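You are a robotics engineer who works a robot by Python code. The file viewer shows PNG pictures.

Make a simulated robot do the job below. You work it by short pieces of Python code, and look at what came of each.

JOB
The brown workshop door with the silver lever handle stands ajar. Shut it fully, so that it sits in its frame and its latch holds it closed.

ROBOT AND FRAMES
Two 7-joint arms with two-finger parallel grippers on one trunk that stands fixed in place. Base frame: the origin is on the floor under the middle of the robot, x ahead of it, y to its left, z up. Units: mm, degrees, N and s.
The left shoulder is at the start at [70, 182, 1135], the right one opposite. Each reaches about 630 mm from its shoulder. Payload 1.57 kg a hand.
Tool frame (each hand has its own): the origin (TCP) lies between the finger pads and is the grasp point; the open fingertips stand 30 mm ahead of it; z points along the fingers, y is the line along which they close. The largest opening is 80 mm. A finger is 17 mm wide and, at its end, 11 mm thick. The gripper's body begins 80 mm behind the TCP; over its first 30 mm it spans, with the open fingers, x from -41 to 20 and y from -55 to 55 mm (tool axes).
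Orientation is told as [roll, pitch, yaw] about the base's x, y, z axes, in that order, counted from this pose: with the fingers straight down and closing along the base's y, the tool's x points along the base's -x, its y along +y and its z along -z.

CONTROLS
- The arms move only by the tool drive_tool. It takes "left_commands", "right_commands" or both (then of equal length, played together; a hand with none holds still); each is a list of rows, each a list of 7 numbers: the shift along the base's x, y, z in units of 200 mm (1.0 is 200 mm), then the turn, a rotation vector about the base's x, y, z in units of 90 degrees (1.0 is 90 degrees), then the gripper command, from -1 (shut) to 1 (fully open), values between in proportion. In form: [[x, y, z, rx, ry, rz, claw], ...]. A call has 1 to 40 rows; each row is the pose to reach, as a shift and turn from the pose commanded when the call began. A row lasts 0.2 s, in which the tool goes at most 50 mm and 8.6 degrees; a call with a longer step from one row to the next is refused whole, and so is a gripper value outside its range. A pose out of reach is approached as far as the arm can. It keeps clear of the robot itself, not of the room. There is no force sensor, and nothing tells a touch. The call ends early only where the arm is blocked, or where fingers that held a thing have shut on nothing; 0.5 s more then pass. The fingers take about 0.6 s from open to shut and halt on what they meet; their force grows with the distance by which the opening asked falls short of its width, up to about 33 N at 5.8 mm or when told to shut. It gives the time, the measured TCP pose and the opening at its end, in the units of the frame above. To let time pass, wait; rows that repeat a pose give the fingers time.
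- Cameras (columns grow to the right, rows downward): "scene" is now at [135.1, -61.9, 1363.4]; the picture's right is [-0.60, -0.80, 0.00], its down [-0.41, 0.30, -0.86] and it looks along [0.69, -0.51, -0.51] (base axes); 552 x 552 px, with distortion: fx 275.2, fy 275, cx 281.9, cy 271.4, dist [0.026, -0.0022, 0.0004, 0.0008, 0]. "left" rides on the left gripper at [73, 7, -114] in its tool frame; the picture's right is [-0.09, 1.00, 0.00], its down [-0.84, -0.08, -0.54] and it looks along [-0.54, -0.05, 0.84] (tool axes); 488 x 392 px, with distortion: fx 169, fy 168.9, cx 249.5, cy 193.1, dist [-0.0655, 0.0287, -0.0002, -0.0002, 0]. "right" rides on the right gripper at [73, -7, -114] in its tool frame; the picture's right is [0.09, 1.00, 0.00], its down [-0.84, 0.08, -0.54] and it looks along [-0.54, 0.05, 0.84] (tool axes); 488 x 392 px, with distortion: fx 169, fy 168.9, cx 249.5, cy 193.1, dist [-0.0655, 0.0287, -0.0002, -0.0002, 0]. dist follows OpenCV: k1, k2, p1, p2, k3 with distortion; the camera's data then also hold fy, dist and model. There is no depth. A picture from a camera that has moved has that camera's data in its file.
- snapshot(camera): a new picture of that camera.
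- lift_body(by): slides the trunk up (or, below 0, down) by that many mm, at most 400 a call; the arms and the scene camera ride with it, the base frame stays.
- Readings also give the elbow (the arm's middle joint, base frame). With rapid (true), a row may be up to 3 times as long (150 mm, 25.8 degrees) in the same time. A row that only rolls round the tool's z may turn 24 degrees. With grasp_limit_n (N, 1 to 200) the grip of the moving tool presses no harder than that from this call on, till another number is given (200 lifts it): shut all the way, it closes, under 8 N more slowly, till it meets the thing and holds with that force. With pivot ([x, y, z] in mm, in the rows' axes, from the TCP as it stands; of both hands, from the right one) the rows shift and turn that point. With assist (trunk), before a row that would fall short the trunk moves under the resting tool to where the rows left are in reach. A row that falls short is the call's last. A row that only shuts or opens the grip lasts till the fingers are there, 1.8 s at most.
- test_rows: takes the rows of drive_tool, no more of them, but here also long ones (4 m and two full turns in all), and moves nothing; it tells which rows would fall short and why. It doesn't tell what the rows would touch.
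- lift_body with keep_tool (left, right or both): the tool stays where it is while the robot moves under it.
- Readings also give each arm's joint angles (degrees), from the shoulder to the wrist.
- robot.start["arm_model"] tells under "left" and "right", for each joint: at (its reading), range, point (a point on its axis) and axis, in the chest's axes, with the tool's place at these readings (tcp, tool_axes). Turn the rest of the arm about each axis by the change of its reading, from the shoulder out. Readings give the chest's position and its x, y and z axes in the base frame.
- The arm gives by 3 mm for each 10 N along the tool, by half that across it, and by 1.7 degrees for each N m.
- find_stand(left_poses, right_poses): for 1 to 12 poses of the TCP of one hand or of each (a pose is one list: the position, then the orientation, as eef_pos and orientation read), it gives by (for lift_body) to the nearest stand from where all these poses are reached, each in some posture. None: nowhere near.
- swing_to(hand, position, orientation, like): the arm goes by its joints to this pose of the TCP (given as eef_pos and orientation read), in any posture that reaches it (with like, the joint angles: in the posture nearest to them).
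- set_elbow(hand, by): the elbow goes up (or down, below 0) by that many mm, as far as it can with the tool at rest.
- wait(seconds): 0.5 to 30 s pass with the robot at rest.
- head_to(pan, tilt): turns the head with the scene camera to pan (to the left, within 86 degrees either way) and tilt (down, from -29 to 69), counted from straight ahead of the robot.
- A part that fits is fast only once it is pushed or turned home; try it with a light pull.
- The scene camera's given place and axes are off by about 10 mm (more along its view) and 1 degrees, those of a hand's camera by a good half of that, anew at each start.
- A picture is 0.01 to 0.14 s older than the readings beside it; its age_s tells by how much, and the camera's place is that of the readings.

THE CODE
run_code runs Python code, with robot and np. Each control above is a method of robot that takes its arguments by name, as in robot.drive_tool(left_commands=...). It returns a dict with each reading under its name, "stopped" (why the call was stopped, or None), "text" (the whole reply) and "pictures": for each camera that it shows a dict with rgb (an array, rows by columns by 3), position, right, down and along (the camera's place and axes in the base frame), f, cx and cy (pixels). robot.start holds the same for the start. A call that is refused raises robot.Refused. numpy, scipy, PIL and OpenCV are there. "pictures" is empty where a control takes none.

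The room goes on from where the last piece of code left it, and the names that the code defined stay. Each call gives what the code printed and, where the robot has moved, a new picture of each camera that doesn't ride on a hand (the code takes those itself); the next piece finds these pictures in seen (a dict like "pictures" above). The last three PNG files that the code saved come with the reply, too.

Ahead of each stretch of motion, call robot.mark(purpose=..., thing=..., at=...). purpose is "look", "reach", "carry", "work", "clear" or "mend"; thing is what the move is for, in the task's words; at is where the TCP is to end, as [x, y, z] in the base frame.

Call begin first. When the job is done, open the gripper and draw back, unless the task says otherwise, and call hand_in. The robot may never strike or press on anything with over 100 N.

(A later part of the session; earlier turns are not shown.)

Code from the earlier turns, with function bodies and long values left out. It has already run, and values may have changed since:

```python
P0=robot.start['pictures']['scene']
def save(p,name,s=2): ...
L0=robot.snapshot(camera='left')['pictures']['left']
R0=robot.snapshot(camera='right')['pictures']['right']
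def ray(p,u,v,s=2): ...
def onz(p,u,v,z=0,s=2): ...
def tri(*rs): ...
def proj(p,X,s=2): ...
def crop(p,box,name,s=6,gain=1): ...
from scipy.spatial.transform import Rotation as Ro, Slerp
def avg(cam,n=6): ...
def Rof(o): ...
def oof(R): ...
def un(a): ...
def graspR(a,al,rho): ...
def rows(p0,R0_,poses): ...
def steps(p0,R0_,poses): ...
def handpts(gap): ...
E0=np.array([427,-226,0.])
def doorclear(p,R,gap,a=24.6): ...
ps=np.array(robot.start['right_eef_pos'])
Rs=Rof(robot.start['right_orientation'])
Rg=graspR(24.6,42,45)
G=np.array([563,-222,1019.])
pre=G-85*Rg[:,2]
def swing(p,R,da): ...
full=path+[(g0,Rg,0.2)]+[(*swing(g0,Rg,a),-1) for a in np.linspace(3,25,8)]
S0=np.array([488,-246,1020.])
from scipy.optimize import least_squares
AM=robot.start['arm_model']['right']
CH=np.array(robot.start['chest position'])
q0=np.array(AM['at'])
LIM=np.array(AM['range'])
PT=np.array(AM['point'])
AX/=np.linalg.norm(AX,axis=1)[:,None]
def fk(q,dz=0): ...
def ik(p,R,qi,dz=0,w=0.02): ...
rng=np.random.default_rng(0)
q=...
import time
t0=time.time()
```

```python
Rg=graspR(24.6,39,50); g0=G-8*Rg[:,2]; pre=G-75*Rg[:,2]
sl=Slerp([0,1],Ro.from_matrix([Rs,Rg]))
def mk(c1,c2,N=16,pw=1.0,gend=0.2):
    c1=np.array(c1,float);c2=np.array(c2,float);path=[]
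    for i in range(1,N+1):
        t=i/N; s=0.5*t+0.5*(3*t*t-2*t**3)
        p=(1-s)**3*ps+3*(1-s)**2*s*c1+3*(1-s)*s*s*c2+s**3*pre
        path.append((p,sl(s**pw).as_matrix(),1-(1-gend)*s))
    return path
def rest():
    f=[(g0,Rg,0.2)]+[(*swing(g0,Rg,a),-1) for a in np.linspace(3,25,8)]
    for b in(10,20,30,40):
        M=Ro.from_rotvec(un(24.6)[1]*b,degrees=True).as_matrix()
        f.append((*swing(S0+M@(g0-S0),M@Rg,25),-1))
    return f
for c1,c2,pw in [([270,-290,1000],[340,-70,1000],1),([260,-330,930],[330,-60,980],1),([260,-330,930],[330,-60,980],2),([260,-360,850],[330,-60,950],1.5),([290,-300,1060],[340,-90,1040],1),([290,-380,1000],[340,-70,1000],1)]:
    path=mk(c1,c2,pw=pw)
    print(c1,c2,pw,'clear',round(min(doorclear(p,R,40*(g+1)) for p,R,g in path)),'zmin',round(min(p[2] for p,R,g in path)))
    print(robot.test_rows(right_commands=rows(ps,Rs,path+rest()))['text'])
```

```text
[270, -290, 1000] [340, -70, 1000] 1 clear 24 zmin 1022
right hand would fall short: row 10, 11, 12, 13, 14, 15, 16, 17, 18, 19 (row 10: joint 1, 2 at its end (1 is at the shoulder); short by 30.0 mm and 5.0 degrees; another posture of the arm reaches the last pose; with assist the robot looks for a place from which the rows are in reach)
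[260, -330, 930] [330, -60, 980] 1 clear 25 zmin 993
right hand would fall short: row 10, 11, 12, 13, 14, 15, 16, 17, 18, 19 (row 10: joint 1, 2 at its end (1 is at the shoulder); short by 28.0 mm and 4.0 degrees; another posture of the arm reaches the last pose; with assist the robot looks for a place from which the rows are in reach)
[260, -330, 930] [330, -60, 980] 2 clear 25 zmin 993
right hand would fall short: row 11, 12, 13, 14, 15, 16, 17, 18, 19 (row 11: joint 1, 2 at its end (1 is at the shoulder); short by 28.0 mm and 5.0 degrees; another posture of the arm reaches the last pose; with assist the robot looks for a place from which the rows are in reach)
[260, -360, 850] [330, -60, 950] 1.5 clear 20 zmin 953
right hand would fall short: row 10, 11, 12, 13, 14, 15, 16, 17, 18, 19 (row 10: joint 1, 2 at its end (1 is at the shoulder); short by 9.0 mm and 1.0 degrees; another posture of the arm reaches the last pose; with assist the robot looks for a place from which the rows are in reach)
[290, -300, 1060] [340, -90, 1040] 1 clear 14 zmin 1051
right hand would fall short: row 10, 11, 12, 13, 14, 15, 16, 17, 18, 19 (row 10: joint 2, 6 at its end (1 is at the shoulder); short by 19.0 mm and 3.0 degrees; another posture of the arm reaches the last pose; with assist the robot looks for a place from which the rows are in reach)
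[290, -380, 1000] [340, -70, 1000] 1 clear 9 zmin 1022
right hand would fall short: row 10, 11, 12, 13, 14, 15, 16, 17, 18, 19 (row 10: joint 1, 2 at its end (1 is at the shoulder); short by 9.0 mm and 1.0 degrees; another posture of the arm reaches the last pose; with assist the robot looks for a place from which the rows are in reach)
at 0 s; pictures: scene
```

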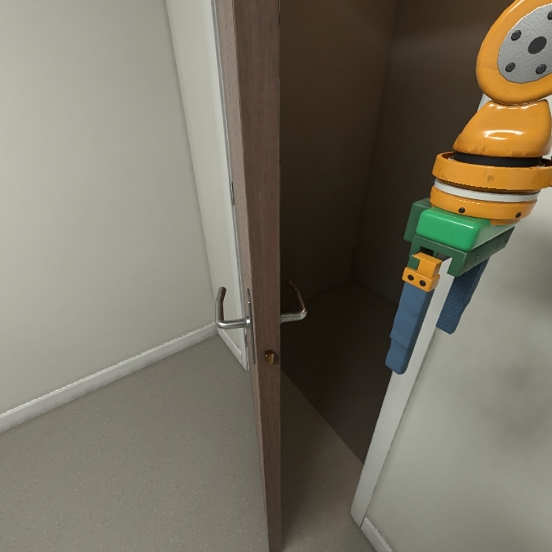

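```python
def rod(a,t):
    K=np.array([[0,-a[2],a[1]],[a[2],0,-a[0]],[-a[1],a[0],0]]);return np.eye(3)+np.sin(t)*K+(1-np.cos(t))*K@K
TA=np.array(AM['tool_axes']).T;TC=np.array(AM['tcp'])
def fk(q,dz=0):
    R=np.eye(3);t=np.zeros(3);pts=[]
    for i in range(7):
        pts.append(R@PT[i]+t)
        M=rod(AX[i],np.radians(q[i]-q0[i]))
        t=R@(PT[i]-M@PT[i])+t;R=R@M
    off=CH+[1.5,-1,dz]
    return R@TC+t+off,R@TA,np.array(pts)+off
HP=handpts(50)
def clear2(q):
    p,R,J=fk(q);Q=HP@R.T+p;u,n=un(24.6);D=Q-E0
    du=np.maximum(-(D@u)-12,0); dn=np.maximum(D@n,0)
    d=np.hypot(du,dn); inside=(du==0)&(dn==0); d[inside]=-np.minimum(D@u+12,-D@n)[inside]
    return d.min(),Q[:,1].min()+540,Q[:,0].min()
from scipy.special import comb
def bez(C,s):
    n=len(C)-1;return sum(comb(n,k)*s**k*(1-s)**(n-k)*C[k] for k in range(n+1))
res={}
for qi in ([101.5,-1.3,-128.8,43.7,65.4,-84.4,52.1],[88,3.5,-90,44,27,-96,41]):
    qp,e=ik(pre,Rg,np.array(qi,float));print('pre',qp,e)
    SS=np.linspace(0,1,21)
    def f(x):
        C=[q0,*x.reshape(-1,7),qp];Q=np.array([bez(C,s) for s in SS]);r=[np.diff(Q,axis=0).ravel()]
        P=np.array([fk(q)[0] for q in Q]);r.append(0.5*np.diff(P,axis=0).ravel())
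        for q in Q[1:-1]:
            d,w,xm=clear2(q)
            r.append([2*max(0,42-d),2*max(0,70-w),2*max(0,130-xm)])
            r.append(3*np.maximum(0,np.maximum(LIM[:,0]+4-q,q-LIM[:,1]+4)))
        return np.concatenate(r)
    x0=np.array([q0+(qp-q0)*s for s in(.25,.5,.75)]);x0[1:,3]+=40
    x=least_squares(f,x0.ravel(),max_nfev=40).x
    C=[q0,*x.reshape(-1,7),qp];path=[]
    for s in SS[1:]:
        q=bez(C,s);p,R,J=fk(q);R=Ro.from_matrix(R).as_matrix();path.append((p,R,1-.8*s));print(q,p,oof(R),np.array(clear2(q)))
    res[qi[0]]=(C,path)
    print(robot.test_rows(right_commands=rows(ps,Rs,path+rest()))['text'])
```

```text
pre [ 112.7    1.5 -123.9   67.5   67.6  -93.5   66.3] 0.011661217523539614
[  20.2  119.5   15.8   95.7  136.3 -109.3   19.7] [ 247.4 -302.3 1159. ] [11.7 -8.  -1.6] [ 63.4 151.8 129.9]
[  28.1  110.5   11.6   98.4  135.6 -106.    22. ] [ 258.2 -292.8 1150.4] [ 20.6 -13.1  -2.5] [ 58.4 133.2 129.2]
[  36.3  102.3    6.6  101.7  133.8 -104.    23.9] [ 266.9 -280.  1142. ] [ 26.4 -16.8  -1.7] [ 54.4 127.8 132.2]
[  44.8   94.9    0.9  105.4  131.2 -103.2   25.6] [ 274.7 -264.4 1133.7] [ 29.2 -19.6   0.9] [ 51.2 133.  138.2]
[  53.4   88.    -5.3  109.1  127.9 -103.2   27.2] [ 282.4 -247.  1126. ] [ 29.4 -22.    4.8] [ 48.8 146.3 146.5]
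[  61.8   81.5  -12.   112.4  124.  -103.7   28.8] [ 290.4 -229.2 1119.5] [ 27.1 -23.9   9.7] [ 47.2 165.6 156.3]
[  69.9   75.4  -19.2  115.1  119.7 -104.7   30.4] [ 299.4 -212.1 1114.3] [ 23.1 -25.3  14.9] [ 46.3 189.  166.9]
[  77.7   69.5  -26.8  117.   115.1 -105.8   32.1] [ 309.5 -196.3 1110.6] [ 17.8 -25.9  19.8] [ 45.6 213.6 177.6]
[  84.9   63.7  -34.7  117.9  110.3 -106.9   34. ] [ 320.9 -182.  1108. ] [ 12.  -25.8  24. ] [ 44.8 240.2 188.4]
[  91.4   58.   -42.8  117.8  105.4 -107.9   36. ] [ 333.6 -169.3 1106.1] [  6. -25.  27.] [ 43.4 263.2 199.2]
[  97.3   52.4  -51.2  116.4  100.5 -108.6   38.2] [ 347.8 -158.3 1104. ] [  0.1 -23.7  28.6] [ 40.8 284.3 210.3]
[ 102.4   46.7  -59.6  114.    95.8 -109.    40.6] [ 363.4 -149.3 1100.9] [ -5.5 -22.2  28.6] [ 41.5 306.7 222.2]
[ 106.7   41.   -68.   110.4   91.2 -108.8   43.3] [ 380.6 -142.7 1096.2] [-11.  -20.7  27.1] [ 45.  329.5 235.3]
[ 110.1   35.3  -76.5  105.7   86.8 -108.2   46.2] [ 399.3 -139.4 1089.8] [-16.6 -19.8  24.4] [ 41.7 347.6 250.4]
[ 112.6   29.5  -84.9  100.2   82.7 -107.    49.2] [ 419.4 -139.7 1082. ] [-22.3 -19.8  21. ] [ 41.8 357.5 267.8]
[ 114.2   23.8  -93.2   94.    78.9 -105.3   52.5] [ 440.5 -143.7 1073.9] [-28.3 -21.   17.3] [ 43.2 351.1 287.5]
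[ 115.    18.  -101.3   87.3   75.5 -103.    55.9] [ 462.1 -150.7 1066.6] [-34.4 -23.5  14. ] [ 42.8 342.6 308.1]
[ 115.    12.4 -109.1   80.4   72.5 -100.3   59.3] [ 483.4 -159.1 1061.1] [-40.6 -27.3  12. ] [ 42.  333.4 325.2]
[ 114.2    6.8 -116.7   73.7   69.8  -97.1   62.9] [ 503.8 -166.5 1057.6] [-46.8 -31.9  11.8] [ 42.6 325.9 342.4]
[ 112.7    1.5 -123.9   67.5   67.6  -93.5   66.3] [ 522.6 -170.1 1055.2] [-53.1 -36.5  13.8] [ 46.6 322.4 358.6]
right hand would fall short: row 15, 16, 17, 18, 19, 20, 21, 22, 23 (row 15: joint 2 at its end (1 is at the shoulder); short by 11.0 mm and 4.0 degrees; another posture of the arm reaches the last pose; with assist the robot looks for a place from which the rows are in reach)
pre [  91.     7.3  -85.7   67.5   28.6 -111.7   49.9] 0.010516436965500694
[  19.5  120.1   17.3   97.   135.2 -109.1   18.6] [ 248.5 -301.9 1159.3] [ 9.3 -8.7  0.5] [ 63.  159.6 129.8]
[  26.2  111.2   14.7  100.5  133.5 -105.4   19.8] [ 260.7 -292.4 1150.4] [ 16.1 -15.1   1.4] [ 57.5 144.9 129.3]
[  33.1  102.8   11.3  104.5  130.9 -103.2   20.7] [ 270.8 -280.2 1141.4] [ 20.5 -20.2   3.5] [ 53.  140.5 132.5]
[  40.1   95.     7.3  108.7  127.6 -102.2   21.4] [ 280.1 -265.3 1132.3] [ 22.4 -24.3   6.8] [ 49.5 145.1 139. ]
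[  47.    87.6    2.6  112.8  123.6 -102.    22.1] [ 289.3 -248.6 1123.8] [ 22.  -27.7  11.3] [ 47.  157.1 148. ]
[  53.7   80.8   -2.6  116.6  119.1 -102.4   22.9] [ 298.8 -231.1 1116.4] [ 19.5 -30.4  16.7] [ 45.7 174.  158.6]
[  60.2   74.4   -8.3  119.9  114.2 -103.3   23.7] [ 308.9 -213.8 1110.5] [ 15.4 -32.3  22.5] [ 45.2 193.3 170.1]
[  66.3   68.4  -14.4  122.4  108.9 -104.5   24.7] [ 319.8 -197.5 1106.1] [ 10.3 -33.3  28.1] [ 45.1 215.  181.8]
[  71.9   62.8  -20.9  123.9  103.4 -105.8   25.9] [ 331.6 -182.5 1103. ] [  4.9 -33.5  32.9] [ 44.8 235.1 193.4]
[  77.1   57.6  -27.7  124.5   97.6 -107.1   27.4] [ 344.7 -169.1 1100.8] [ -0.4 -33.1  36.5] [ 43.6 251.8 204.9]
[  81.6   52.6  -34.6  123.9   91.6 -108.3   29.1] [ 359.1 -157.5 1098.7] [ -5.3 -32.1  38.5] [ 40.8 269.2 216.4]
[  85.5   47.8  -41.7  122.2   85.5 -109.3   31. ] [ 375.1 -148.  1095.9] [ -9.6 -30.9  38.8] [ 41.9 287.5 228.4]
[  88.8   43.2  -48.6  119.2   79.3 -110.1   33.2] [ 392.9 -141.  1092. ] [-13.6 -29.6  37.6] [ 41.4 306.3 241.4]
[  91.3   38.6  -55.5  115.    72.8 -110.7   35.5] [ 412.4 -136.9 1086.4] [-17.4 -28.5  34.9] [ 42.4 325.6 256. ]
[  93.1   34.   -62.   109.6   66.2 -111.1   38. ] [ 433.4 -136.4 1079.3] [-21.5 -27.7  31.2] [ 41.7 341.1 272.6]
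[  94.2   29.3  -68.2  103.    59.4 -111.3   40.6] [ 455.1 -139.6 1071.4] [-26.1 -27.6  26.8] [ 41.9 354.9 291.4]
[  94.5   24.3  -73.8   95.4   52.3 -111.3   43.2] [ 476.4 -146.3 1063.7] [-31.5 -28.3  22.3] [ 46.  349.2 312.1]
[  94.    19.1  -78.7   86.8   44.9 -111.3   45.6] [ 495.9 -155.1 1057.7] [-37.8 -30.1  18.3] [ 52.8 338.4 331.6]
[  92.9   13.5  -82.7   77.5   37.  -111.4   47.9] [ 511.9 -164.  1054.6] [-45.  -33.   15.3] [ 49.9 328.5 346.2]
[  91.     7.3  -85.7   67.5   28.6 -111.7   49.9] [ 522.6 -170.1 1055.2] [-53.1 -36.5  13.8] [ 46.6 322.4 358.6]
right hand would fall short: row 16, 17, 18, 19, 20, 21, 22, 23 (row 16: joint 1, 2 at its end (1 is at the shoulder); short by 4.0 mm and 1.0 degrees; another posture of the arm reaches the last pose; with assist the robot looks for a place from which the rows are in reach)
at 0 s; pictures: scene
```

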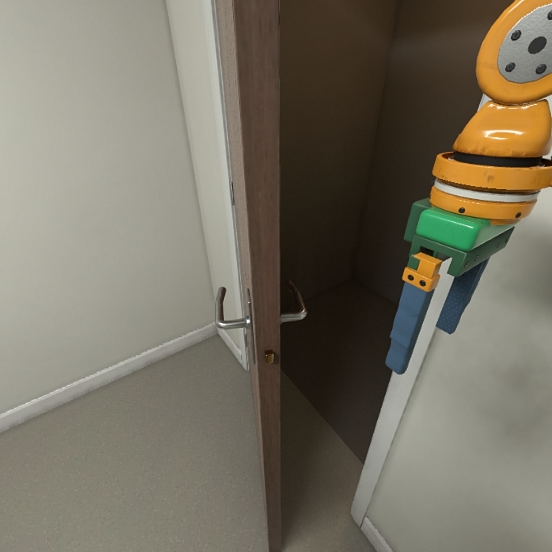

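```python
def jac(q):
    R=np.eye(3);t=np.zeros(3);pts=[];ax=[]
    for i in range(7):
        pts.append(R@PT[i]+t);ax.append(R@AX[i])
        M=rod(AX[i],np.radians(q[i]-q0[i]))
        t=R@(PT[i]-M@PT[i])+t;R=R@M
    p=R@TC+t;ax=np.array(ax)
    return np.vstack([np.cross(ax,p-np.array(pts)).T,200*ax.T])
def nullv(q): return np.linalg.svd(jac(q))[2][-1]
C0=res[101.5][0]
def f(x):
    C=[q0,*x.reshape(-1,7)];Q=np.array([bez(C,s) for s in SS]);dQ=np.diff(Q,axis=0);r=[dQ.ravel()]
    P=np.array([fk(q)[0] for q in Q]);r.append(0.5*np.diff(P,axis=0).ravel())
    for q,d in zip((Q[1:]+Q[:-1])/2,dQ):
        v=nullv(q);r.append(15*v*(v@d))
    for q in Q[1:]:
        d,w,xm=clear2(q)
        r.append([2*max(0,42-d),2*max(0,70-w),2*max(0,110-xm)])
        r.append(3*np.maximum(0,np.maximum(LIM[:,0]+4-q,q-LIM[:,1]+4)))
    p,R,_=fk(Q[-1]);r.append(10*(p-pre));r.append(2000*Ro.from_matrix(R@Rg.T).as_rotvec())
    return np.concatenate(r)
t0=time.time()
o=least_squares(f,np.array(C0[1:]).ravel(),max_nfev=60);print(time.time()-t0,o.cost)
C=[q0,*o.x.reshape(-1,7)];path=[]
for s in SS[1:]:
    q=bez(C,s);p,R,J=fk(q);R=Ro.from_matrix(R).as_matrix();path.append((p,R,1-.8*s));print(q,p,oof(R),np.array(clear2(q)))
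print(robot.test_rows(right_commands=rows(ps,Rs,path+rest()))['text'])
```

```text
4.454854965209961 2673.3066506915516
[  22.8  121.    16.    98.5  134.8 -109.3   22.9] [ 242.8 -304.  1163.3] [ 8.  -9.3 -3.6] [ 72.6 164.3 120.6]
[  31.8  112.5   12.1  103.   133.  -105.9   27.1] [ 252.6 -294.8 1155.6] [ 15.1 -15.3  -5. ] [ 71.6 151.9 117.8]
[  40.   104.     8.   107.5  130.4 -103.8   29.9] [ 262.7 -281.4 1146.6] [ 20.2 -19.6  -4.1] [ 68.  148.6 120.8]
[  47.4   95.8    3.4  111.8  127.1 -102.8   31.6] [ 273.3 -264.6 1137.3] [ 22.8 -23.1  -1. ] [ 63.2 153.8 127.7]
[  54.1   87.8   -1.3  115.8  123.2 -102.7   32.7] [ 284.2 -245.7 1128.7] [ 22.9 -26.2   3.8] [ 58.6 166.1 137.7]
[  60.1   80.2   -6.2  119.2  118.6 -103.1   33.2] [ 295.5 -226.3 1121.3] [ 20.9 -29.    9.6] [ 54.9 183.7 149.7]
[  65.4   73.1  -11.3  121.9  113.6 -104.    33.4] [ 307.3 -207.3 1115.5] [ 17.3 -31.4  15.9] [ 52.2 204.7 162.7]
[  70.    66.5  -16.5  123.9  108.  -105.2   33.5] [ 319.9 -189.7 1111.3] [ 12.6 -33.1  21.9] [ 50.2 225.5 176.2]
[  74.1   60.3  -21.7  124.9  102.  -106.4   33.6] [ 333.6 -173.6 1108.6] [  7.5 -34.3  27.1] [ 48.  247.  189.7]
[  77.5   54.7  -27.   124.9   95.7 -107.6   33.9] [ 348.6 -159.5 1106.9] [  2.5 -34.9  31. ] [ 44.9 265.8 203.2]
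[  80.5   49.5  -32.3  123.8   89.1 -108.8   34.4] [ 365.  -147.4 1105.5] [ -2.  -35.1  33.2] [ 40.7 282.1 216.9]
[  82.9   44.6  -37.6  121.7   82.2 -109.7   35.2] [ 383.  -137.6 1103.6] [ -5.9 -35.   33.5] [ 41.5 299.  230.9]
[  84.8   40.2  -43.   118.4   75.2 -110.5   36.4] [ 402.5 -130.6 1100.3] [ -9.3 -34.6  32.2] [ 46.8 316.4 245.8]
[  86.4   35.9  -48.4  114.1   68.1 -111.    37.8] [ 423.3 -126.9 1094.9] [-12.5 -34.1  29.5] [ 44.5 334.1 262. ]
[  87.5   31.8  -53.9  108.6   60.9 -111.4   39.6] [ 444.6 -127.  1087.1] [-16.  -33.6  25.7] [ 41.5 351.3 279.8]
[  88.4   27.6  -59.5  102.2   53.7 -111.5   41.5] [ 465.6 -131.1 1077.3] [-20.2 -33.2  21.5] [ 42.8 361.5 298.9]
[  89.    23.3  -65.2   94.7   46.7 -111.6   43.6] [ 485.  -139.1 1066.7] [-25.7 -33.1  17.5] [ 47.5 357.3 319. ]
[  89.5   18.6  -71.2   86.4   39.8 -111.6   45.6] [ 501.6 -149.8 1057.3] [-32.8 -33.6  14.4] [ 54.  344.2 335.3]
[  89.8   13.3  -77.5   77.3   33.2 -111.8   47.5] [ 514.4 -161.3 1052.3] [-41.8 -34.8  12.9] [ 53.2 331.3 348.1]
[  90.     7.3  -84.1   67.6   26.8 -112.1   48.9] [ 522.6 -170.2 1055.2] [-53.1 -36.5  13.9] [ 46.6 322.4 358.5]
right hand would fall short: row 17, 18, 19, 20, 21, 22, 23 (row 17: joint 1, 2 at its end (1 is at the shoulder); short by 24.0 mm and 8.0 degrees; another posture of the arm reaches the last pose; with assist the robot looks for a place from which the rows are in reach)
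at 0 s; pictures: scene
```

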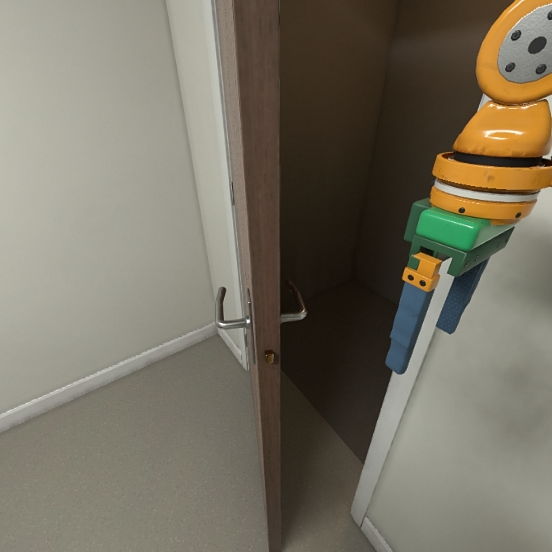

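```python
Cn=C
def opt(m6,Cinit):
    def f(x):
        C=[q0,*x.reshape(-1,7)];Q=np.array([bez(C,s) for s in SS]);dQ=np.diff(Q,axis=0);r=[dQ.ravel()]
        P=np.array([fk(q)[0] for q in Q]);r.append(0.5*np.diff(P,axis=0).ravel())
        for q,d in zip((Q[1:]+Q[:-1])/2,dQ):
            v=nullv(q);r.append(15*v*(v@d))
        for q in Q[1:]:
            d,w,xm=clear2(q)
            r.append([2*max(0,42-d),2*max(0,70-w),2*max(0,110-xm)])
            r.append(3*np.maximum(0,np.maximum(LIM[:,0]+4-q,q-LIM[:,1]+4)))
        r.append(3*np.maximum(0,np.abs(Q[4:11,5])-m6))
        p,R,_=fk(Q[-1]);r.append(10*(p-pre));r.append(2000*Ro.from_matrix(R@Rg.T).as_rotvec())
        return np.concatenate(r)
    o=least_squares(f,np.array(Cinit[1:]).ravel(),max_nfev=50);return [q0,*o.x.reshape(-1,7)],o.cost
var={}
for m6 in(95,80,65):
    C,c=opt(m6,Cn);path=[]
    for s in SS[1:]:
        q=bez(C,s);p,R,J=fk(q);R=Ro.from_matrix(R).as_matrix();path.append((p,R,1-.8*s))
    var[m6]=(C,path);print(m6,c,[p for p,_,_ in path[2::4]])
    print(robot.test_rows(right_commands=rows(ps,Rs,path+rest()))['text'])
for s in(.35,.4,.45,.5):
    qv=bez(Cn,s);print(s,qv,fk(qv)[0],np.min([clear2(q0+(qv-q0)*t) for t in SS],0))
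```

```text
95 2754.5741572886204 [array([ 272.9, -275.6, 1147.2]), array([ 318. , -200.4, 1119.2]), array([ 368.7, -137. , 1107.7]), array([ 443.3, -122.2, 1087.7]), array([ 511.8, -161.6, 1054.4])]
right hand would fall short: row 17, 18, 19, 20, 21, 22, 23 (row 17: joint 1, 2 at its end (1 is at the shoulder); short by 12.0 mm and 5.0 degrees; another posture of the arm reaches the last pose; with assist the robot looks for a place from which the rows are in reach)
80 3085.770209879272 [array([ 297.3, -259.4, 1147.7]), array([ 338.9, -186.4, 1123.4]), array([ 378.7, -124.5, 1109.4]), array([ 447.7, -116.3, 1087.3]), array([ 511.8, -160.9, 1056.2])]
right hand would fall short: row 17, 18, 19, 20, 21, 22, 23 (row 17: joint 1, 2 at its end (1 is at the shoulder); short by 6.0 mm and 3.0 degrees; another posture of the arm reaches the last pose; with assist the robot looks for a place from which the rows are in reach)
65 3685.5635609790056 [array([ 320.9, -236.5, 1146.9]), array([ 355.3, -162.6, 1127.1]), array([ 385. , -106.7, 1108.2]), array([ 453.1, -108.4, 1084.1]), array([ 512.8, -160.4, 1057.5])]
every row is in reach
0.35 [  65.4   73.1  -11.3  121.9  113.6 -104.    33.4] [ 307.3 -207.3 1115.5] [ 47.9 142.5 121.9]
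0.4 [  70.    66.5  -16.5  123.9  108.  -105.2   33.5] [ 319.9 -189.7 1111.3] [ 41.2 140.  122.7]
0.45 [  74.1   60.3  -21.7  124.9  102.  -106.4   33.6] [ 333.6 -173.6 1108.6] [ 33.6 137.1 123.3]
0.5 [  77.5   54.7  -27.   124.9   95.7 -107.6   33.9] [ 348.6 -159.5 1106.9] [ 24.8 133.2 124. ]
at 0 s; pictures: scene
```

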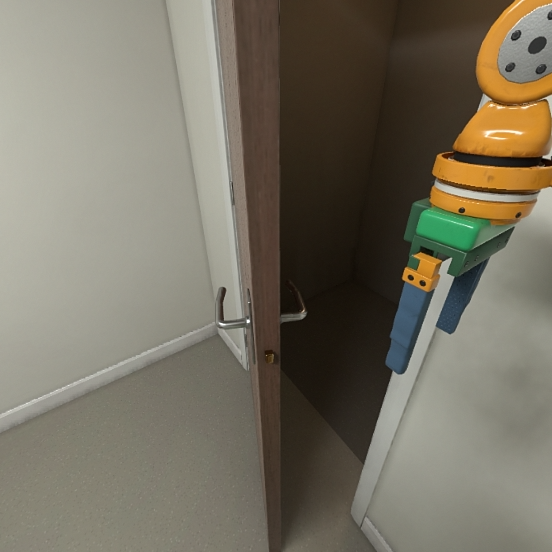

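```python
C=var[65][0]
ss=np.linspace(0,1,201);PP=[fk(bez(C,s)) for s in ss]
d=[0]+[max(np.linalg.norm(b[0]-a[0])/36,np.degrees(Ro.from_matrix(b[1]@a[1].T).magnitude())/8.0) for a,b in zip(PP[:-1],PP[1:])]
d=np.cumsum(d);N=int(np.ceil(d[-1]));print(N)
path=[]
for k in range(1,N+1):
    s=np.interp(d[-1]*k/N,d,ss);q=bez(C,s);p,R,J=fk(q);R=Ro.from_matrix(R).as_matrix()
    path.append((p,R,1-.8*min(1,k/(0.6*N))));print(q,p,oof(R),np.array(clear2(q)),round(doorclear(p,R,40*(path[-1][2]+1))))
print(steps(ps,Rs,path))
print(robot.test_rows(right_commands=rows(ps,Rs,(path+rest())[:40]))['text'])
```

```text
21
[  14.5  127.7   19.6   98.5  135.7 -106.1   22.9] [ 254.5 -294.4 1163. ] [ 2.7 -7.  -2.8] [ 65.5 184.2 138.1] 113
[ 16.2 125.3  19.4 103.  135.  -97.9  28.6] [ 275.2 -279.  1157.8] [  6.8 -13.3  -5.9] [ 61.5 192.2 143.5] 102
[ 18.  122.1  18.7 107.7 133.5 -89.7  34. ] [ 294.2 -263.2 1153.4] [ 12.1 -18.8  -9.3] [ 58.  199.7 149.9] 93
[ 20.3 118.1  17.3 112.7 131.1 -81.7  39.2] [ 311.3 -247.  1149.4] [ 18.6 -23.5 -13. ] [ 54.8 202.7 157.3] 77
[ 23.  112.9  14.9 118.  127.4 -74.   43.9] [ 326.3 -229.9 1145.3] [ 26.1 -27.4 -16.6] [ 48.3 204.9 165.4] 53
[ 26.6 106.3  11.2 123.6 122.1 -67.1  48.1] [ 338.8 -210.7 1140.3] [ 34.  -30.8 -19.4] [ 43.2 207.4 174.2] 41
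[ 31.4  97.7   5.7 129.2 114.8 -61.8  51.3] [ 348.4 -187.7 1134. ] [ 41.5 -34.3 -20.4] [ 41.9 213.9 180.2] 39
[ 37.8  87.4  -1.9 134.2 105.1 -59.7  53. ] [ 355.8 -160.7 1126.6] [ 46.6 -38.8 -18.7] [ 47.6 227.2 187.2] 50
[ 45.7  76.2 -11.3 137.2  93.9 -61.9  53. ] [ 364.3 -133.1 1118.8] [ 46.8 -44.6 -13.7] [ 47.1 246.9 195.4] 47
[ 54.2  65.6 -21.3 137.2  82.9 -68.   51.8] [ 378.5 -111.7 1111. ] [ 40.3 -50.1  -5.8] [ 43.2 269.3 208.1] 43
[ 62.1  56.9 -30.4 134.6  73.5 -75.8  50.2] [ 398.  -100.9 1103.4] [ 28.7 -53.    3.3] [ 40.4 291.6 223.8] 40
[ 68.5  49.9 -38.  130.4  66.1 -83.3  49. ] [ 418.7  -98.9 1096.2] [ 16.3 -52.9  11. ] [ 41.6 312.1 239.9] 42
[ 73.7  44.3 -44.5 125.3  60.1 -89.9  48.1] [ 438.1 -102.5 1089.6] [  5.5 -51.   15.9] [ 42.7 331.5 255.9] 43
[ 77.9  39.4 -50.1 119.6  55.  -95.5  47.5] [ 455.2 -109.4 1083.4] [ -3.5 -48.3  18.4] [ 43.7 350.3 271.9] 44
[  81.3   34.9  -55.3  113.5   50.5 -100.3   47.1] [ 469.9 -118.2 1077.6] [-11.2 -45.3  19.1] [ 41.8 358.9 288. ] 42
[  84.1   30.6  -60.1  107.1   46.3 -104.2   46.9] [ 482.4 -127.9 1072.1] [-18.1 -42.4  18.6] [ 42.4 361.4 302.6] 42
[  86.3   26.3  -64.8  100.2   42.3 -107.4   46.9] [ 493.1 -138.  1067.1] [-24.7 -39.9  17.4] [ 45.1 359.2 317.2] 45
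[  88.    21.9  -69.4   92.8   38.4 -109.9   47.1] [ 502.1 -147.9 1062.5] [-31.2 -37.9  15.9] [ 49.5 346.9 331.8] 49
[  89.1   17.3  -74.    84.9   34.4 -111.5   47.4] [ 509.8 -156.9 1058.8] [-37.9 -36.6  14.5] [ 55.3 336.2 340.6] 55
[  89.6   12.4  -78.6   76.5   30.2 -112.4   47.9] [ 516.6 -164.6 1056.1] [-45.2 -36.1  13.6] [ 50.6 327.8 349.6] 51
[  89.6    7.2  -83.3   67.6   25.9 -112.4   48.5] [ 522.6 -170.2 1055.2] [-53.1 -36.5  13.9] [ 46.6 322.4 358.5] 47
[(26.5, 8.0), (26.3, 7.8), (25.1, 7.8), (23.9, 7.8), (23.1, 7.8), (23.4, 7.8), (25.7, 7.8), (29.0, 7.7), (29.9, 7.7), (26.8, 7.7), (23.6, 7.7), (22.0, 7.8), (20.8, 7.8), (19.4, 7.8), (18.1, 7.8), (16.8, 7.8), (15.5, 7.8), (14.1, 7.8), (12.5, 7.8), (10.6, 7.8), (8.2, 7.8)]
right hand would fall short: row 17, 18, 19, 20, 21, 22, 23, 24 (row 17: joint 1, 2 at its end (1 is at the shoulder); short by 7.0 mm and 4.0 degrees; another posture of the arm reaches the last pose; with assist the robot looks for a place from which the rows are in reach)
at 0 s; pictures: scene
```

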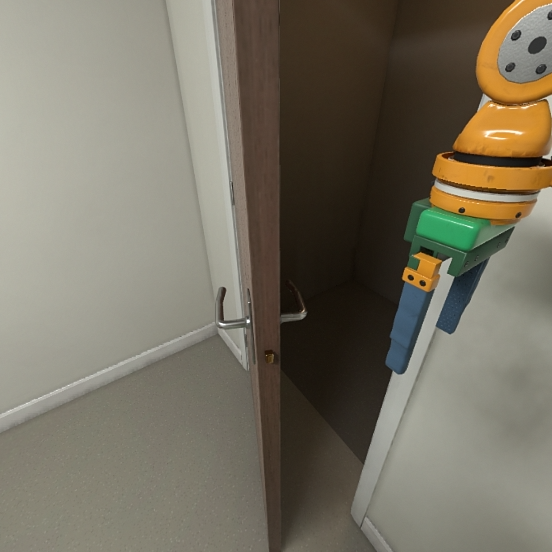

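```python
qp,_=ik(pre,Rg,np.array([101.5,-1.3,-115,60,55,-95,55.]))
def f(q):
    p,R,J=fk(q);r=[0.2*(q-q0),0.2*(q-qp),0.1*(p-ps),0.1*(p-pre),0.5*Ro.from_matrix(R@Rs.T).as_rotvec(degrees=True),0.5*Ro.from_matrix(R@Rg.T).as_rotvec(degrees=True)]
    r.append([5*max(0,q[1]-60),5*max(0,abs(q[5])-102),5*max(0,q[3]-128)])
    for t in SS[2::2]:
        d,w,xm=clear2(q0+(q-q0)*t);r.append([3*max(0,52-d),max(0,90-w),2*max(0,120-xm)])
    return np.concatenate(r)
qv=least_squares(f,bez(Cn,.45)).x
lin=[]
for t in SS[2::2]:
    q=q0+(qv-q0)*t;p,R,J=fk(q);lin.append((p,Ro.from_matrix(R).as_matrix(),1));print(q,p,oof(R),np.array(clear2(q)),J[3],J[5])
print(robot.test_rows(right_commands=rows(ps,Rs,lin))['text'])
```

```text
[  22.1  122.6   10.2   97.7  132.2 -113.2   22.9] [ 227.  -327.2 1147.2] [ 4.  -1.4 -8.2] [ 73.  145.5 121. ] [  45.6 -364.4 1255.8] [ 220.  -340.8 1356.6]
[  31.   115.7    1.2  101.1  128.6 -112.    28.8] [ 227.3 -335.  1121.7] [  7.9  -1.3 -14.1] [ 73.4 128.  117.2] [  40.9 -379.2 1228.3] [ 215.7 -362.  1329.6]
[  40.   108.7   -7.8  104.6  125.1 -110.9   34.7] [ 233.7 -332.8 1096.3] [ 11.3  -0.5 -17.8] [ 70.4 122.9 121.6] [  44.5 -390.4 1201.1] [ 219.4 -371.6 1302.2]
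[  49.   101.8  -16.9  108.   121.5 -109.7   40.5] [ 245.2 -321.7 1073.8] [ 13.8   0.3 -19.4] [ 63.  127.5 132.3] [  56.  -397.7 1176.6] [ 229.5 -369.3 1277.7]
[  57.9   94.8  -25.9  111.4  117.9 -108.5   46.4] [ 260.  -303.4 1056.2] [ 15.1   0.5 -19.3] [ 56.  141.4 146.5] [  74.2 -401.1 1157.1] [ 243.6 -355.7 1259. ]
[  66.9   87.9  -34.9  114.8  114.3 -107.3   52.2] [ 275.8 -280.  1044.5] [ 15.2  -0.2 -18. ] [ 52.8 165.2 161.4] [  97.2 -400.4 1144.1] [ 258.  -332.  1247.1]
[  75.8   81.   -43.9  118.2  110.7 -106.2   58.1] [ 290.9 -253.8 1038.3] [ 14.   -2.2 -15.8] [ 51.  196.8 174.2] [ 123.  -395.9 1138.9] [ 269.5 -300.6 1241.9]
[  84.8   74.   -53.   121.7  107.1 -105.    63.9] [ 303.8 -227.4 1036.6] [ 11.5  -5.4 -13. ] [ 51.7 231.5 183. ] [ 149.1 -387.7 1141.9] [ 275.3 -263.9 1241.4]
[  93.8   67.1  -62.   125.1  103.5 -103.8   69.8] [ 314.  -203.  1038.3] [ 7.8 -9.9 -9.9] [ 56.6 264.6 186.8] [ 173.2 -376.1 1152.8] [ 274.  -225.  1243.2]
[ 102.7   60.1  -71.   128.5   99.9 -102.6   75.6] [ 321.9 -182.4 1042. ] [  3.  -15.3  -6.5] [ 65.1 296.1 186.2] [ 193.2 -361.5 1170.7] [ 265.7 -187.  1244.3]
every row is in reach
at 0 s; pictures: scene
```

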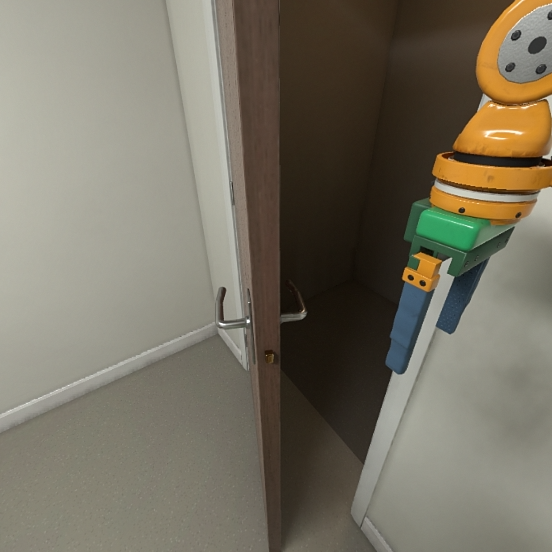

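```python
pv,Rv,_=lin[-1]
robot.mark(purpose='reach',thing='silver lever handle of the workshop door',at=[round(float(x)) for x in g0])
r=robot.swing_to(hand='right',position=[float(x) for x in pv],orientation=[float(x) for x in oof(Rv)],like=[float(x) for x in qv])
print(r['text'])
R1=avg('right');P1=avg('scene');L1=avg('left')
save(R1,'r1.png');save(P1,'s1.png');save(L1,'l1.png')
```

```text
time: 3.2
left_eef_pos: [345.8, 251.4, 1131.5]
left_orientation: [0.1, 0.1, 0.1]
left_finger_gap: 79.9
left_joint angles: [136.4, 48.9, -104.8, 79.9, -63.3, 115.5, -146.9]
left_elbow: [184.0, 333.1, 1244.9]
right_eef_pos: [322.0, -181.8, 1042.4]
right_orientation: [2.7, -15.4, -6.5]
right_finger_gap: 80.1
right_joint angles: [103.0, 60.1, -70.6, 128.8, 100.2, -103.2, 76.1]
right_elbow: [194.8, -358.9, 1170.4]
trunk travel left (down, up): [-773.0, 167.0]
chest position: [1.8, -0.5, 1135.3]
chest axes: [[1.0, 0.0, -0.0023], [0.0, 1.0, -0.0001], [0.0023, 0.0001, 1.0]]
head pan, tilt: [-36.6, 30.6]
at 3 s; pictures: scene, r1.png, s1.png, l1.png
```

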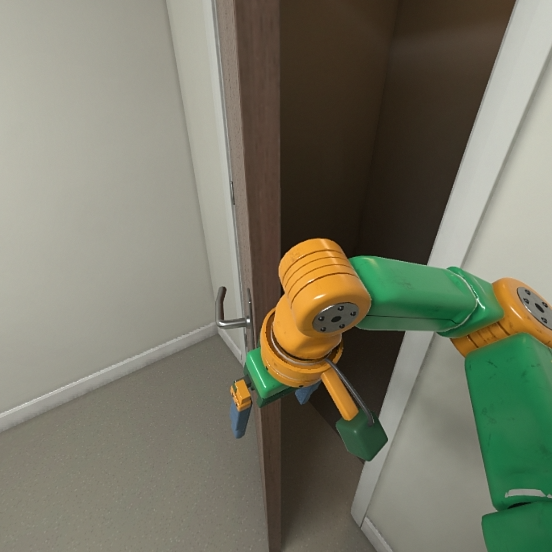

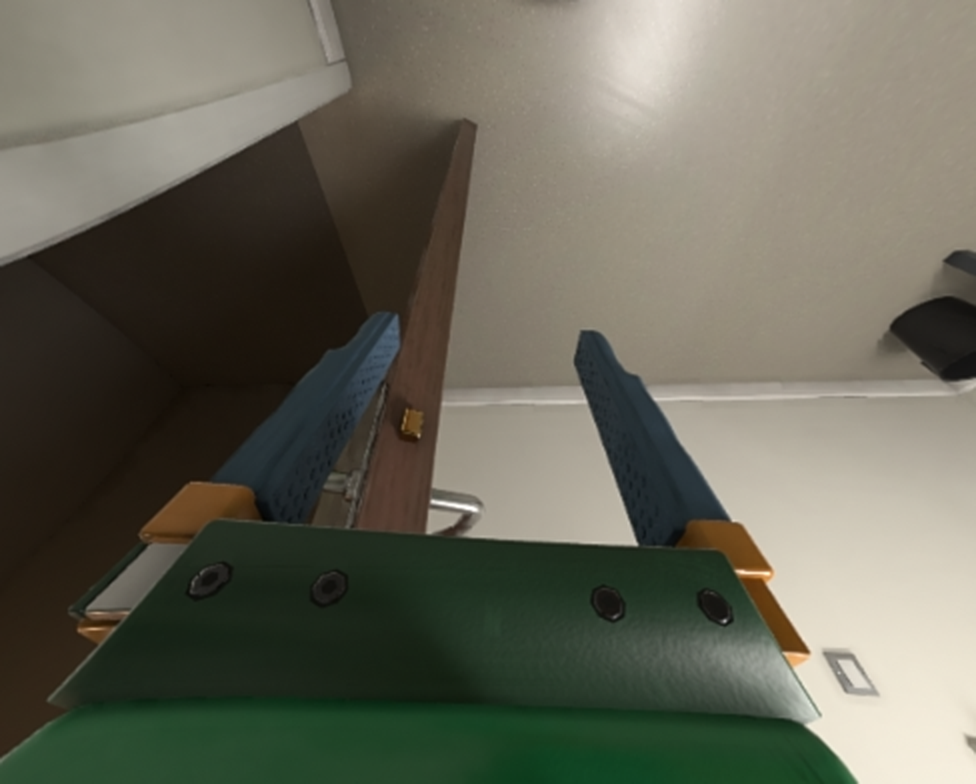

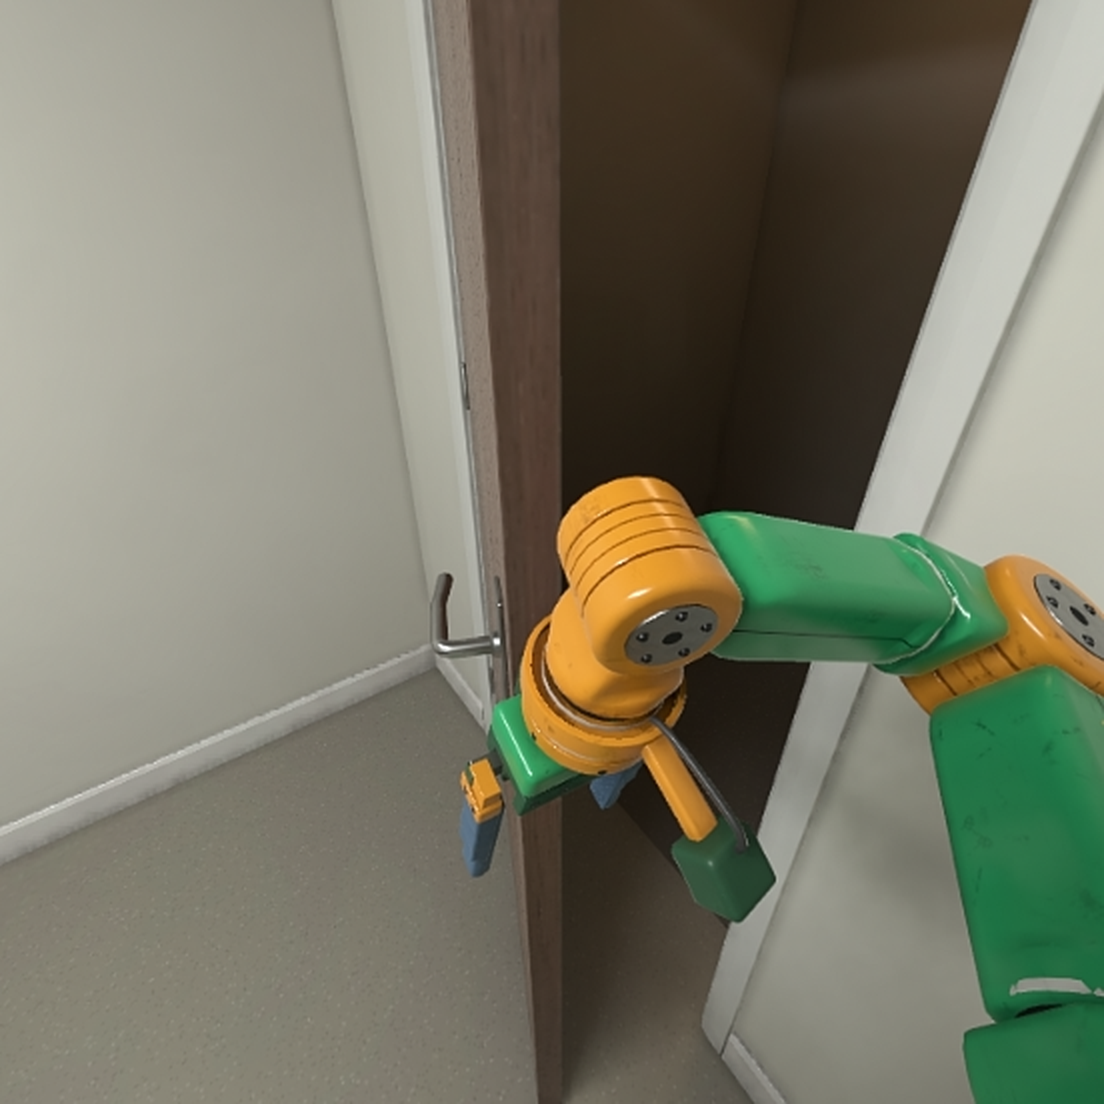

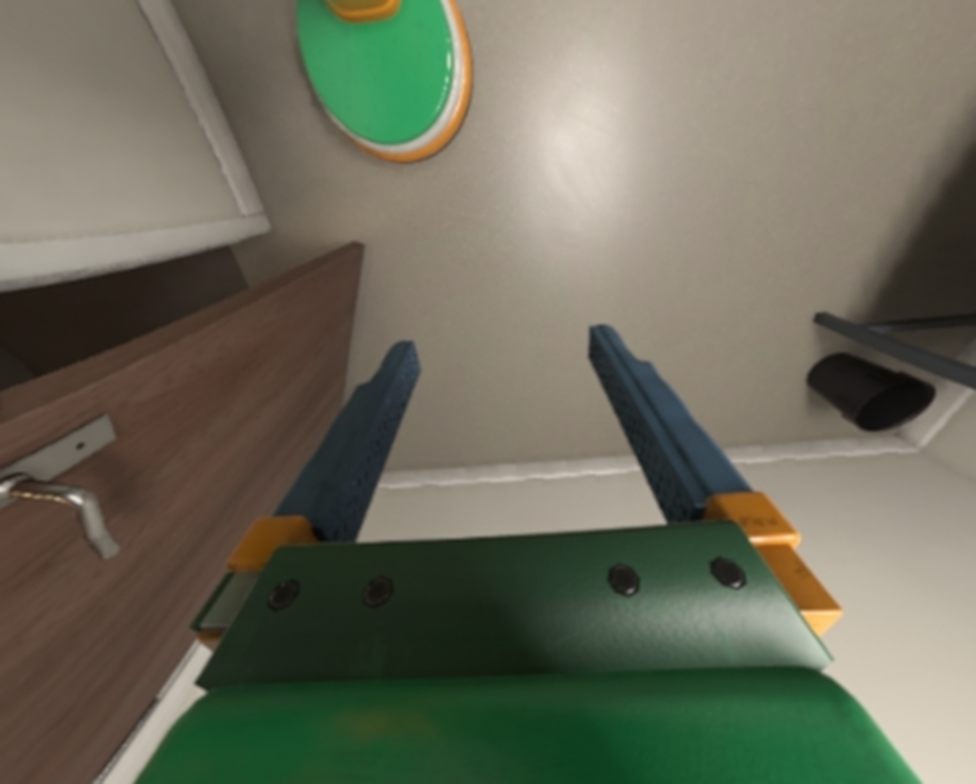

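```python
pc=np.array(r['right_eef_pos']);Rc=Rof(r['right_orientation'])
print('cam in scene',proj(P1,pc+Rc@[73,-7,-114]),'tip',proj(P1,pc+Rc@[0,45,30]))
print('latch',tri(ray(R1,412,424),ray(R0,544,439)),tri(ray(R1,412,424),ray(R0,544,439),ray(P0,540,714)))
print('elbow',tri(ray(P0,440,648),ray(L0,84,498),ray(R1,475,507)),tri(ray(L0,84,498),ray(R1,475,507)))
print('door bottom',onz(R1,464,119,8),onz(R1,477,124,8),'casing',onz(R1,352,89),onz(R1,346,61))
# vertical edges: intersect bearings in plan
def bearing(p,pts):
    o=p['position'][:2];ds=[ray(p,*q)[1] for q in pts]
    return [(o,d[:2]/np.linalg.norm(d[:2]),np.linalg.norm(d[:2])) for d in ds]
def tri2(bs):
    A=np.zeros((2,2));b=np.zeros(2)
    for o,d,w in bs:
        M=w*w*(np.eye(2)-np.outer(d,d));A+=M;b+=M@o
    X=np.linalg.solve(A,b);return X,[round(float((X-o)[0]*d[1]-(X-o)[1]*d[0]),1) for o,d,w in bs]
print('casing inner edge',tri2(bearing(P1,[(1030,3),(855,525),(770,812)])+bearing(R0,[(2,550),(200,402)])+bearing(R1,[(2,265),(200,170)])))
print('door room edge',tri2(bearing(P0,[(468,3),(499,500),(520,820)])+bearing(R0,[(571,540),(555,445)])+bearing(R1,[(425,530),(444,380)])+bearing(L0,[(2,423),(200,322)])))
crop(R1,(160,180,260,280),'c.png',9,1.3)
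crop(P1,(310,370,410,470),'a.png',8,1.3)
sl2=Slerp([0,1],Ro.from_matrix([Rv,Rg]))
def mk2(c1,c2,N=10):
    path=[]
    for i in range(1,N+1):
        t=i/N; s=0.5*t+0.5*(3*t*t-2*t**3)
        path.append((bez([pv,np.array(c1,float),np.array(c2,float),pre],s),sl2(s).as_matrix(),1-.8*min(1,i/4)))
    return path
path=mk2([370,-120,1050],[465,-125,1065])
print(steps(pv,Rv,path),[round(doorclear(p,R,40*(g+1))) for p,R,g in path])
print(robot.test_rows(right_commands=rows(pv,Rv,path+rest()))['text'])
```

```text
cam in scene [[672.5 836.5]] tip [[472.  847.8]]
latch (array([ 409.6, -243.6,  997.9]), [0.2, 0.2]) (array([ 412.1, -243.5,  996.3]), [0.8, 1.0, 1.1])
elbow (array([ 519. , -206.1, 1015.3]), [2.8, 2.2, 2.8]) (array([ 519. , -208.2, 1014.7]), [1.9, 1.9])
door bottom [ 398.9 -258.5    8. ] [ 410.7 -224.3    8. ] casing [ 331.8 -540.1    0. ] [ 280.9 -536.9    0. ]
casing inner edge (array([ 334.4, -538.5]), [-4.2, -1.2, -3.9, 2.0, -0.8, 6.0, 2.4])
door room edge (array([ 426.7, -227.5]), [1.3, 2.6, 2.6, -1.4, 0.9, -2.2, -1.3, 2.3, -6.8])
[(14.9, 3.5), (19.9, 4.8), (23.5, 5.7), (26.0, 6.4), (27.5, 6.7), (27.7, 6.7), (26.5, 6.4), (23.7, 5.7), (19.6, 4.8), (14.2, 3.5)] [65, 58, 46, 41, 41, 47, 51, 52, 50, 47]
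every row is in reach
at 3 s; pictures: scene, c.png, a.png
```

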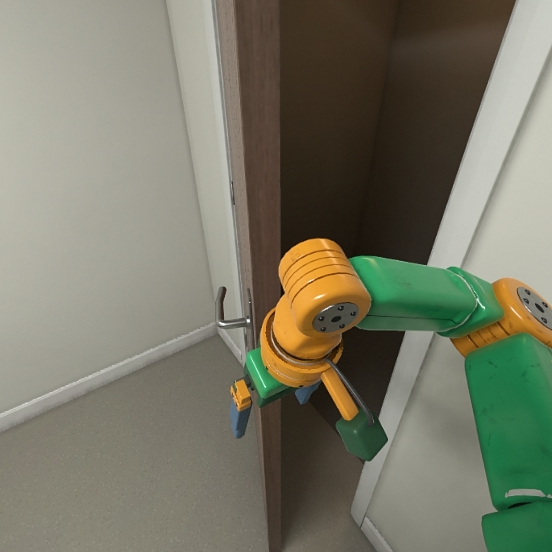

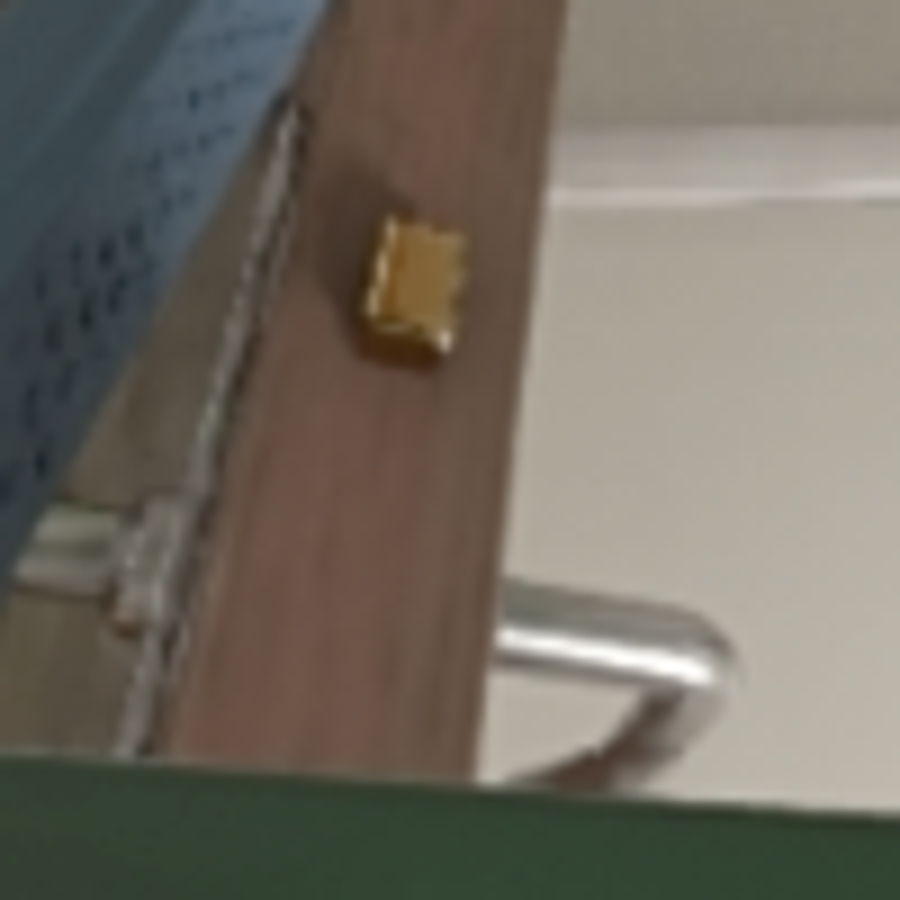

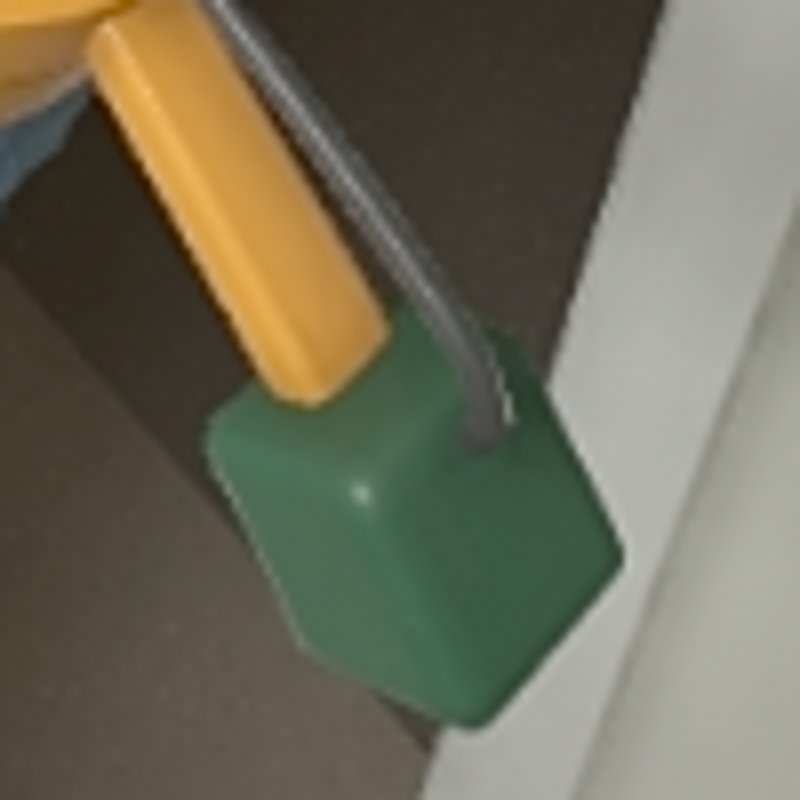

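```python
cmd=[pv,Rv]
def go(poses,**kw):
    global cmd,r
    r=robot.drive_tool(right_commands=[[float(x) for x in w] for w in rows(cmd[0],cmd[1],poses)],**kw)
    cmd=[poses[-1][0],poses[-1][1]]
    pm=np.array(r['right_eef_pos']);Rm=Rof(r['right_orientation'])
    print('stopped',r['stopped'],'t',r['time'],'pos',pm,'err',pm-cmd[0],'rot err',Ro.from_matrix(Rm@cmd[1].T).as_rotvec(degrees=True),'gap',r['right_finger_gap'])
    print(r['right_joint angles'],r['right_elbow'],r['chest position'])
    if r['stopped']: print(r['text'])
go(path)
R2=avg('right');P2=avg('scene');L2=avg('left')
save(R2,'r1.png');save(P2,'s1.png');save(L2,'l1.png')
```

```text
stopped None t 6.3 pos [ 524.7 -169.7 1054.9] err [ 2.1  0.5 -0.3] rot err [-0.2  0.1  0.3] gap 48.3
[111.5, 3.1, -120.7, 68.7, 64.3, -95.7, 65.9] [277.4, -176.0, 1204.5] [3.6, 1.3, 1135.8]
at 6 s; pictures: scene, r1.png, s1.png, l1.png
```

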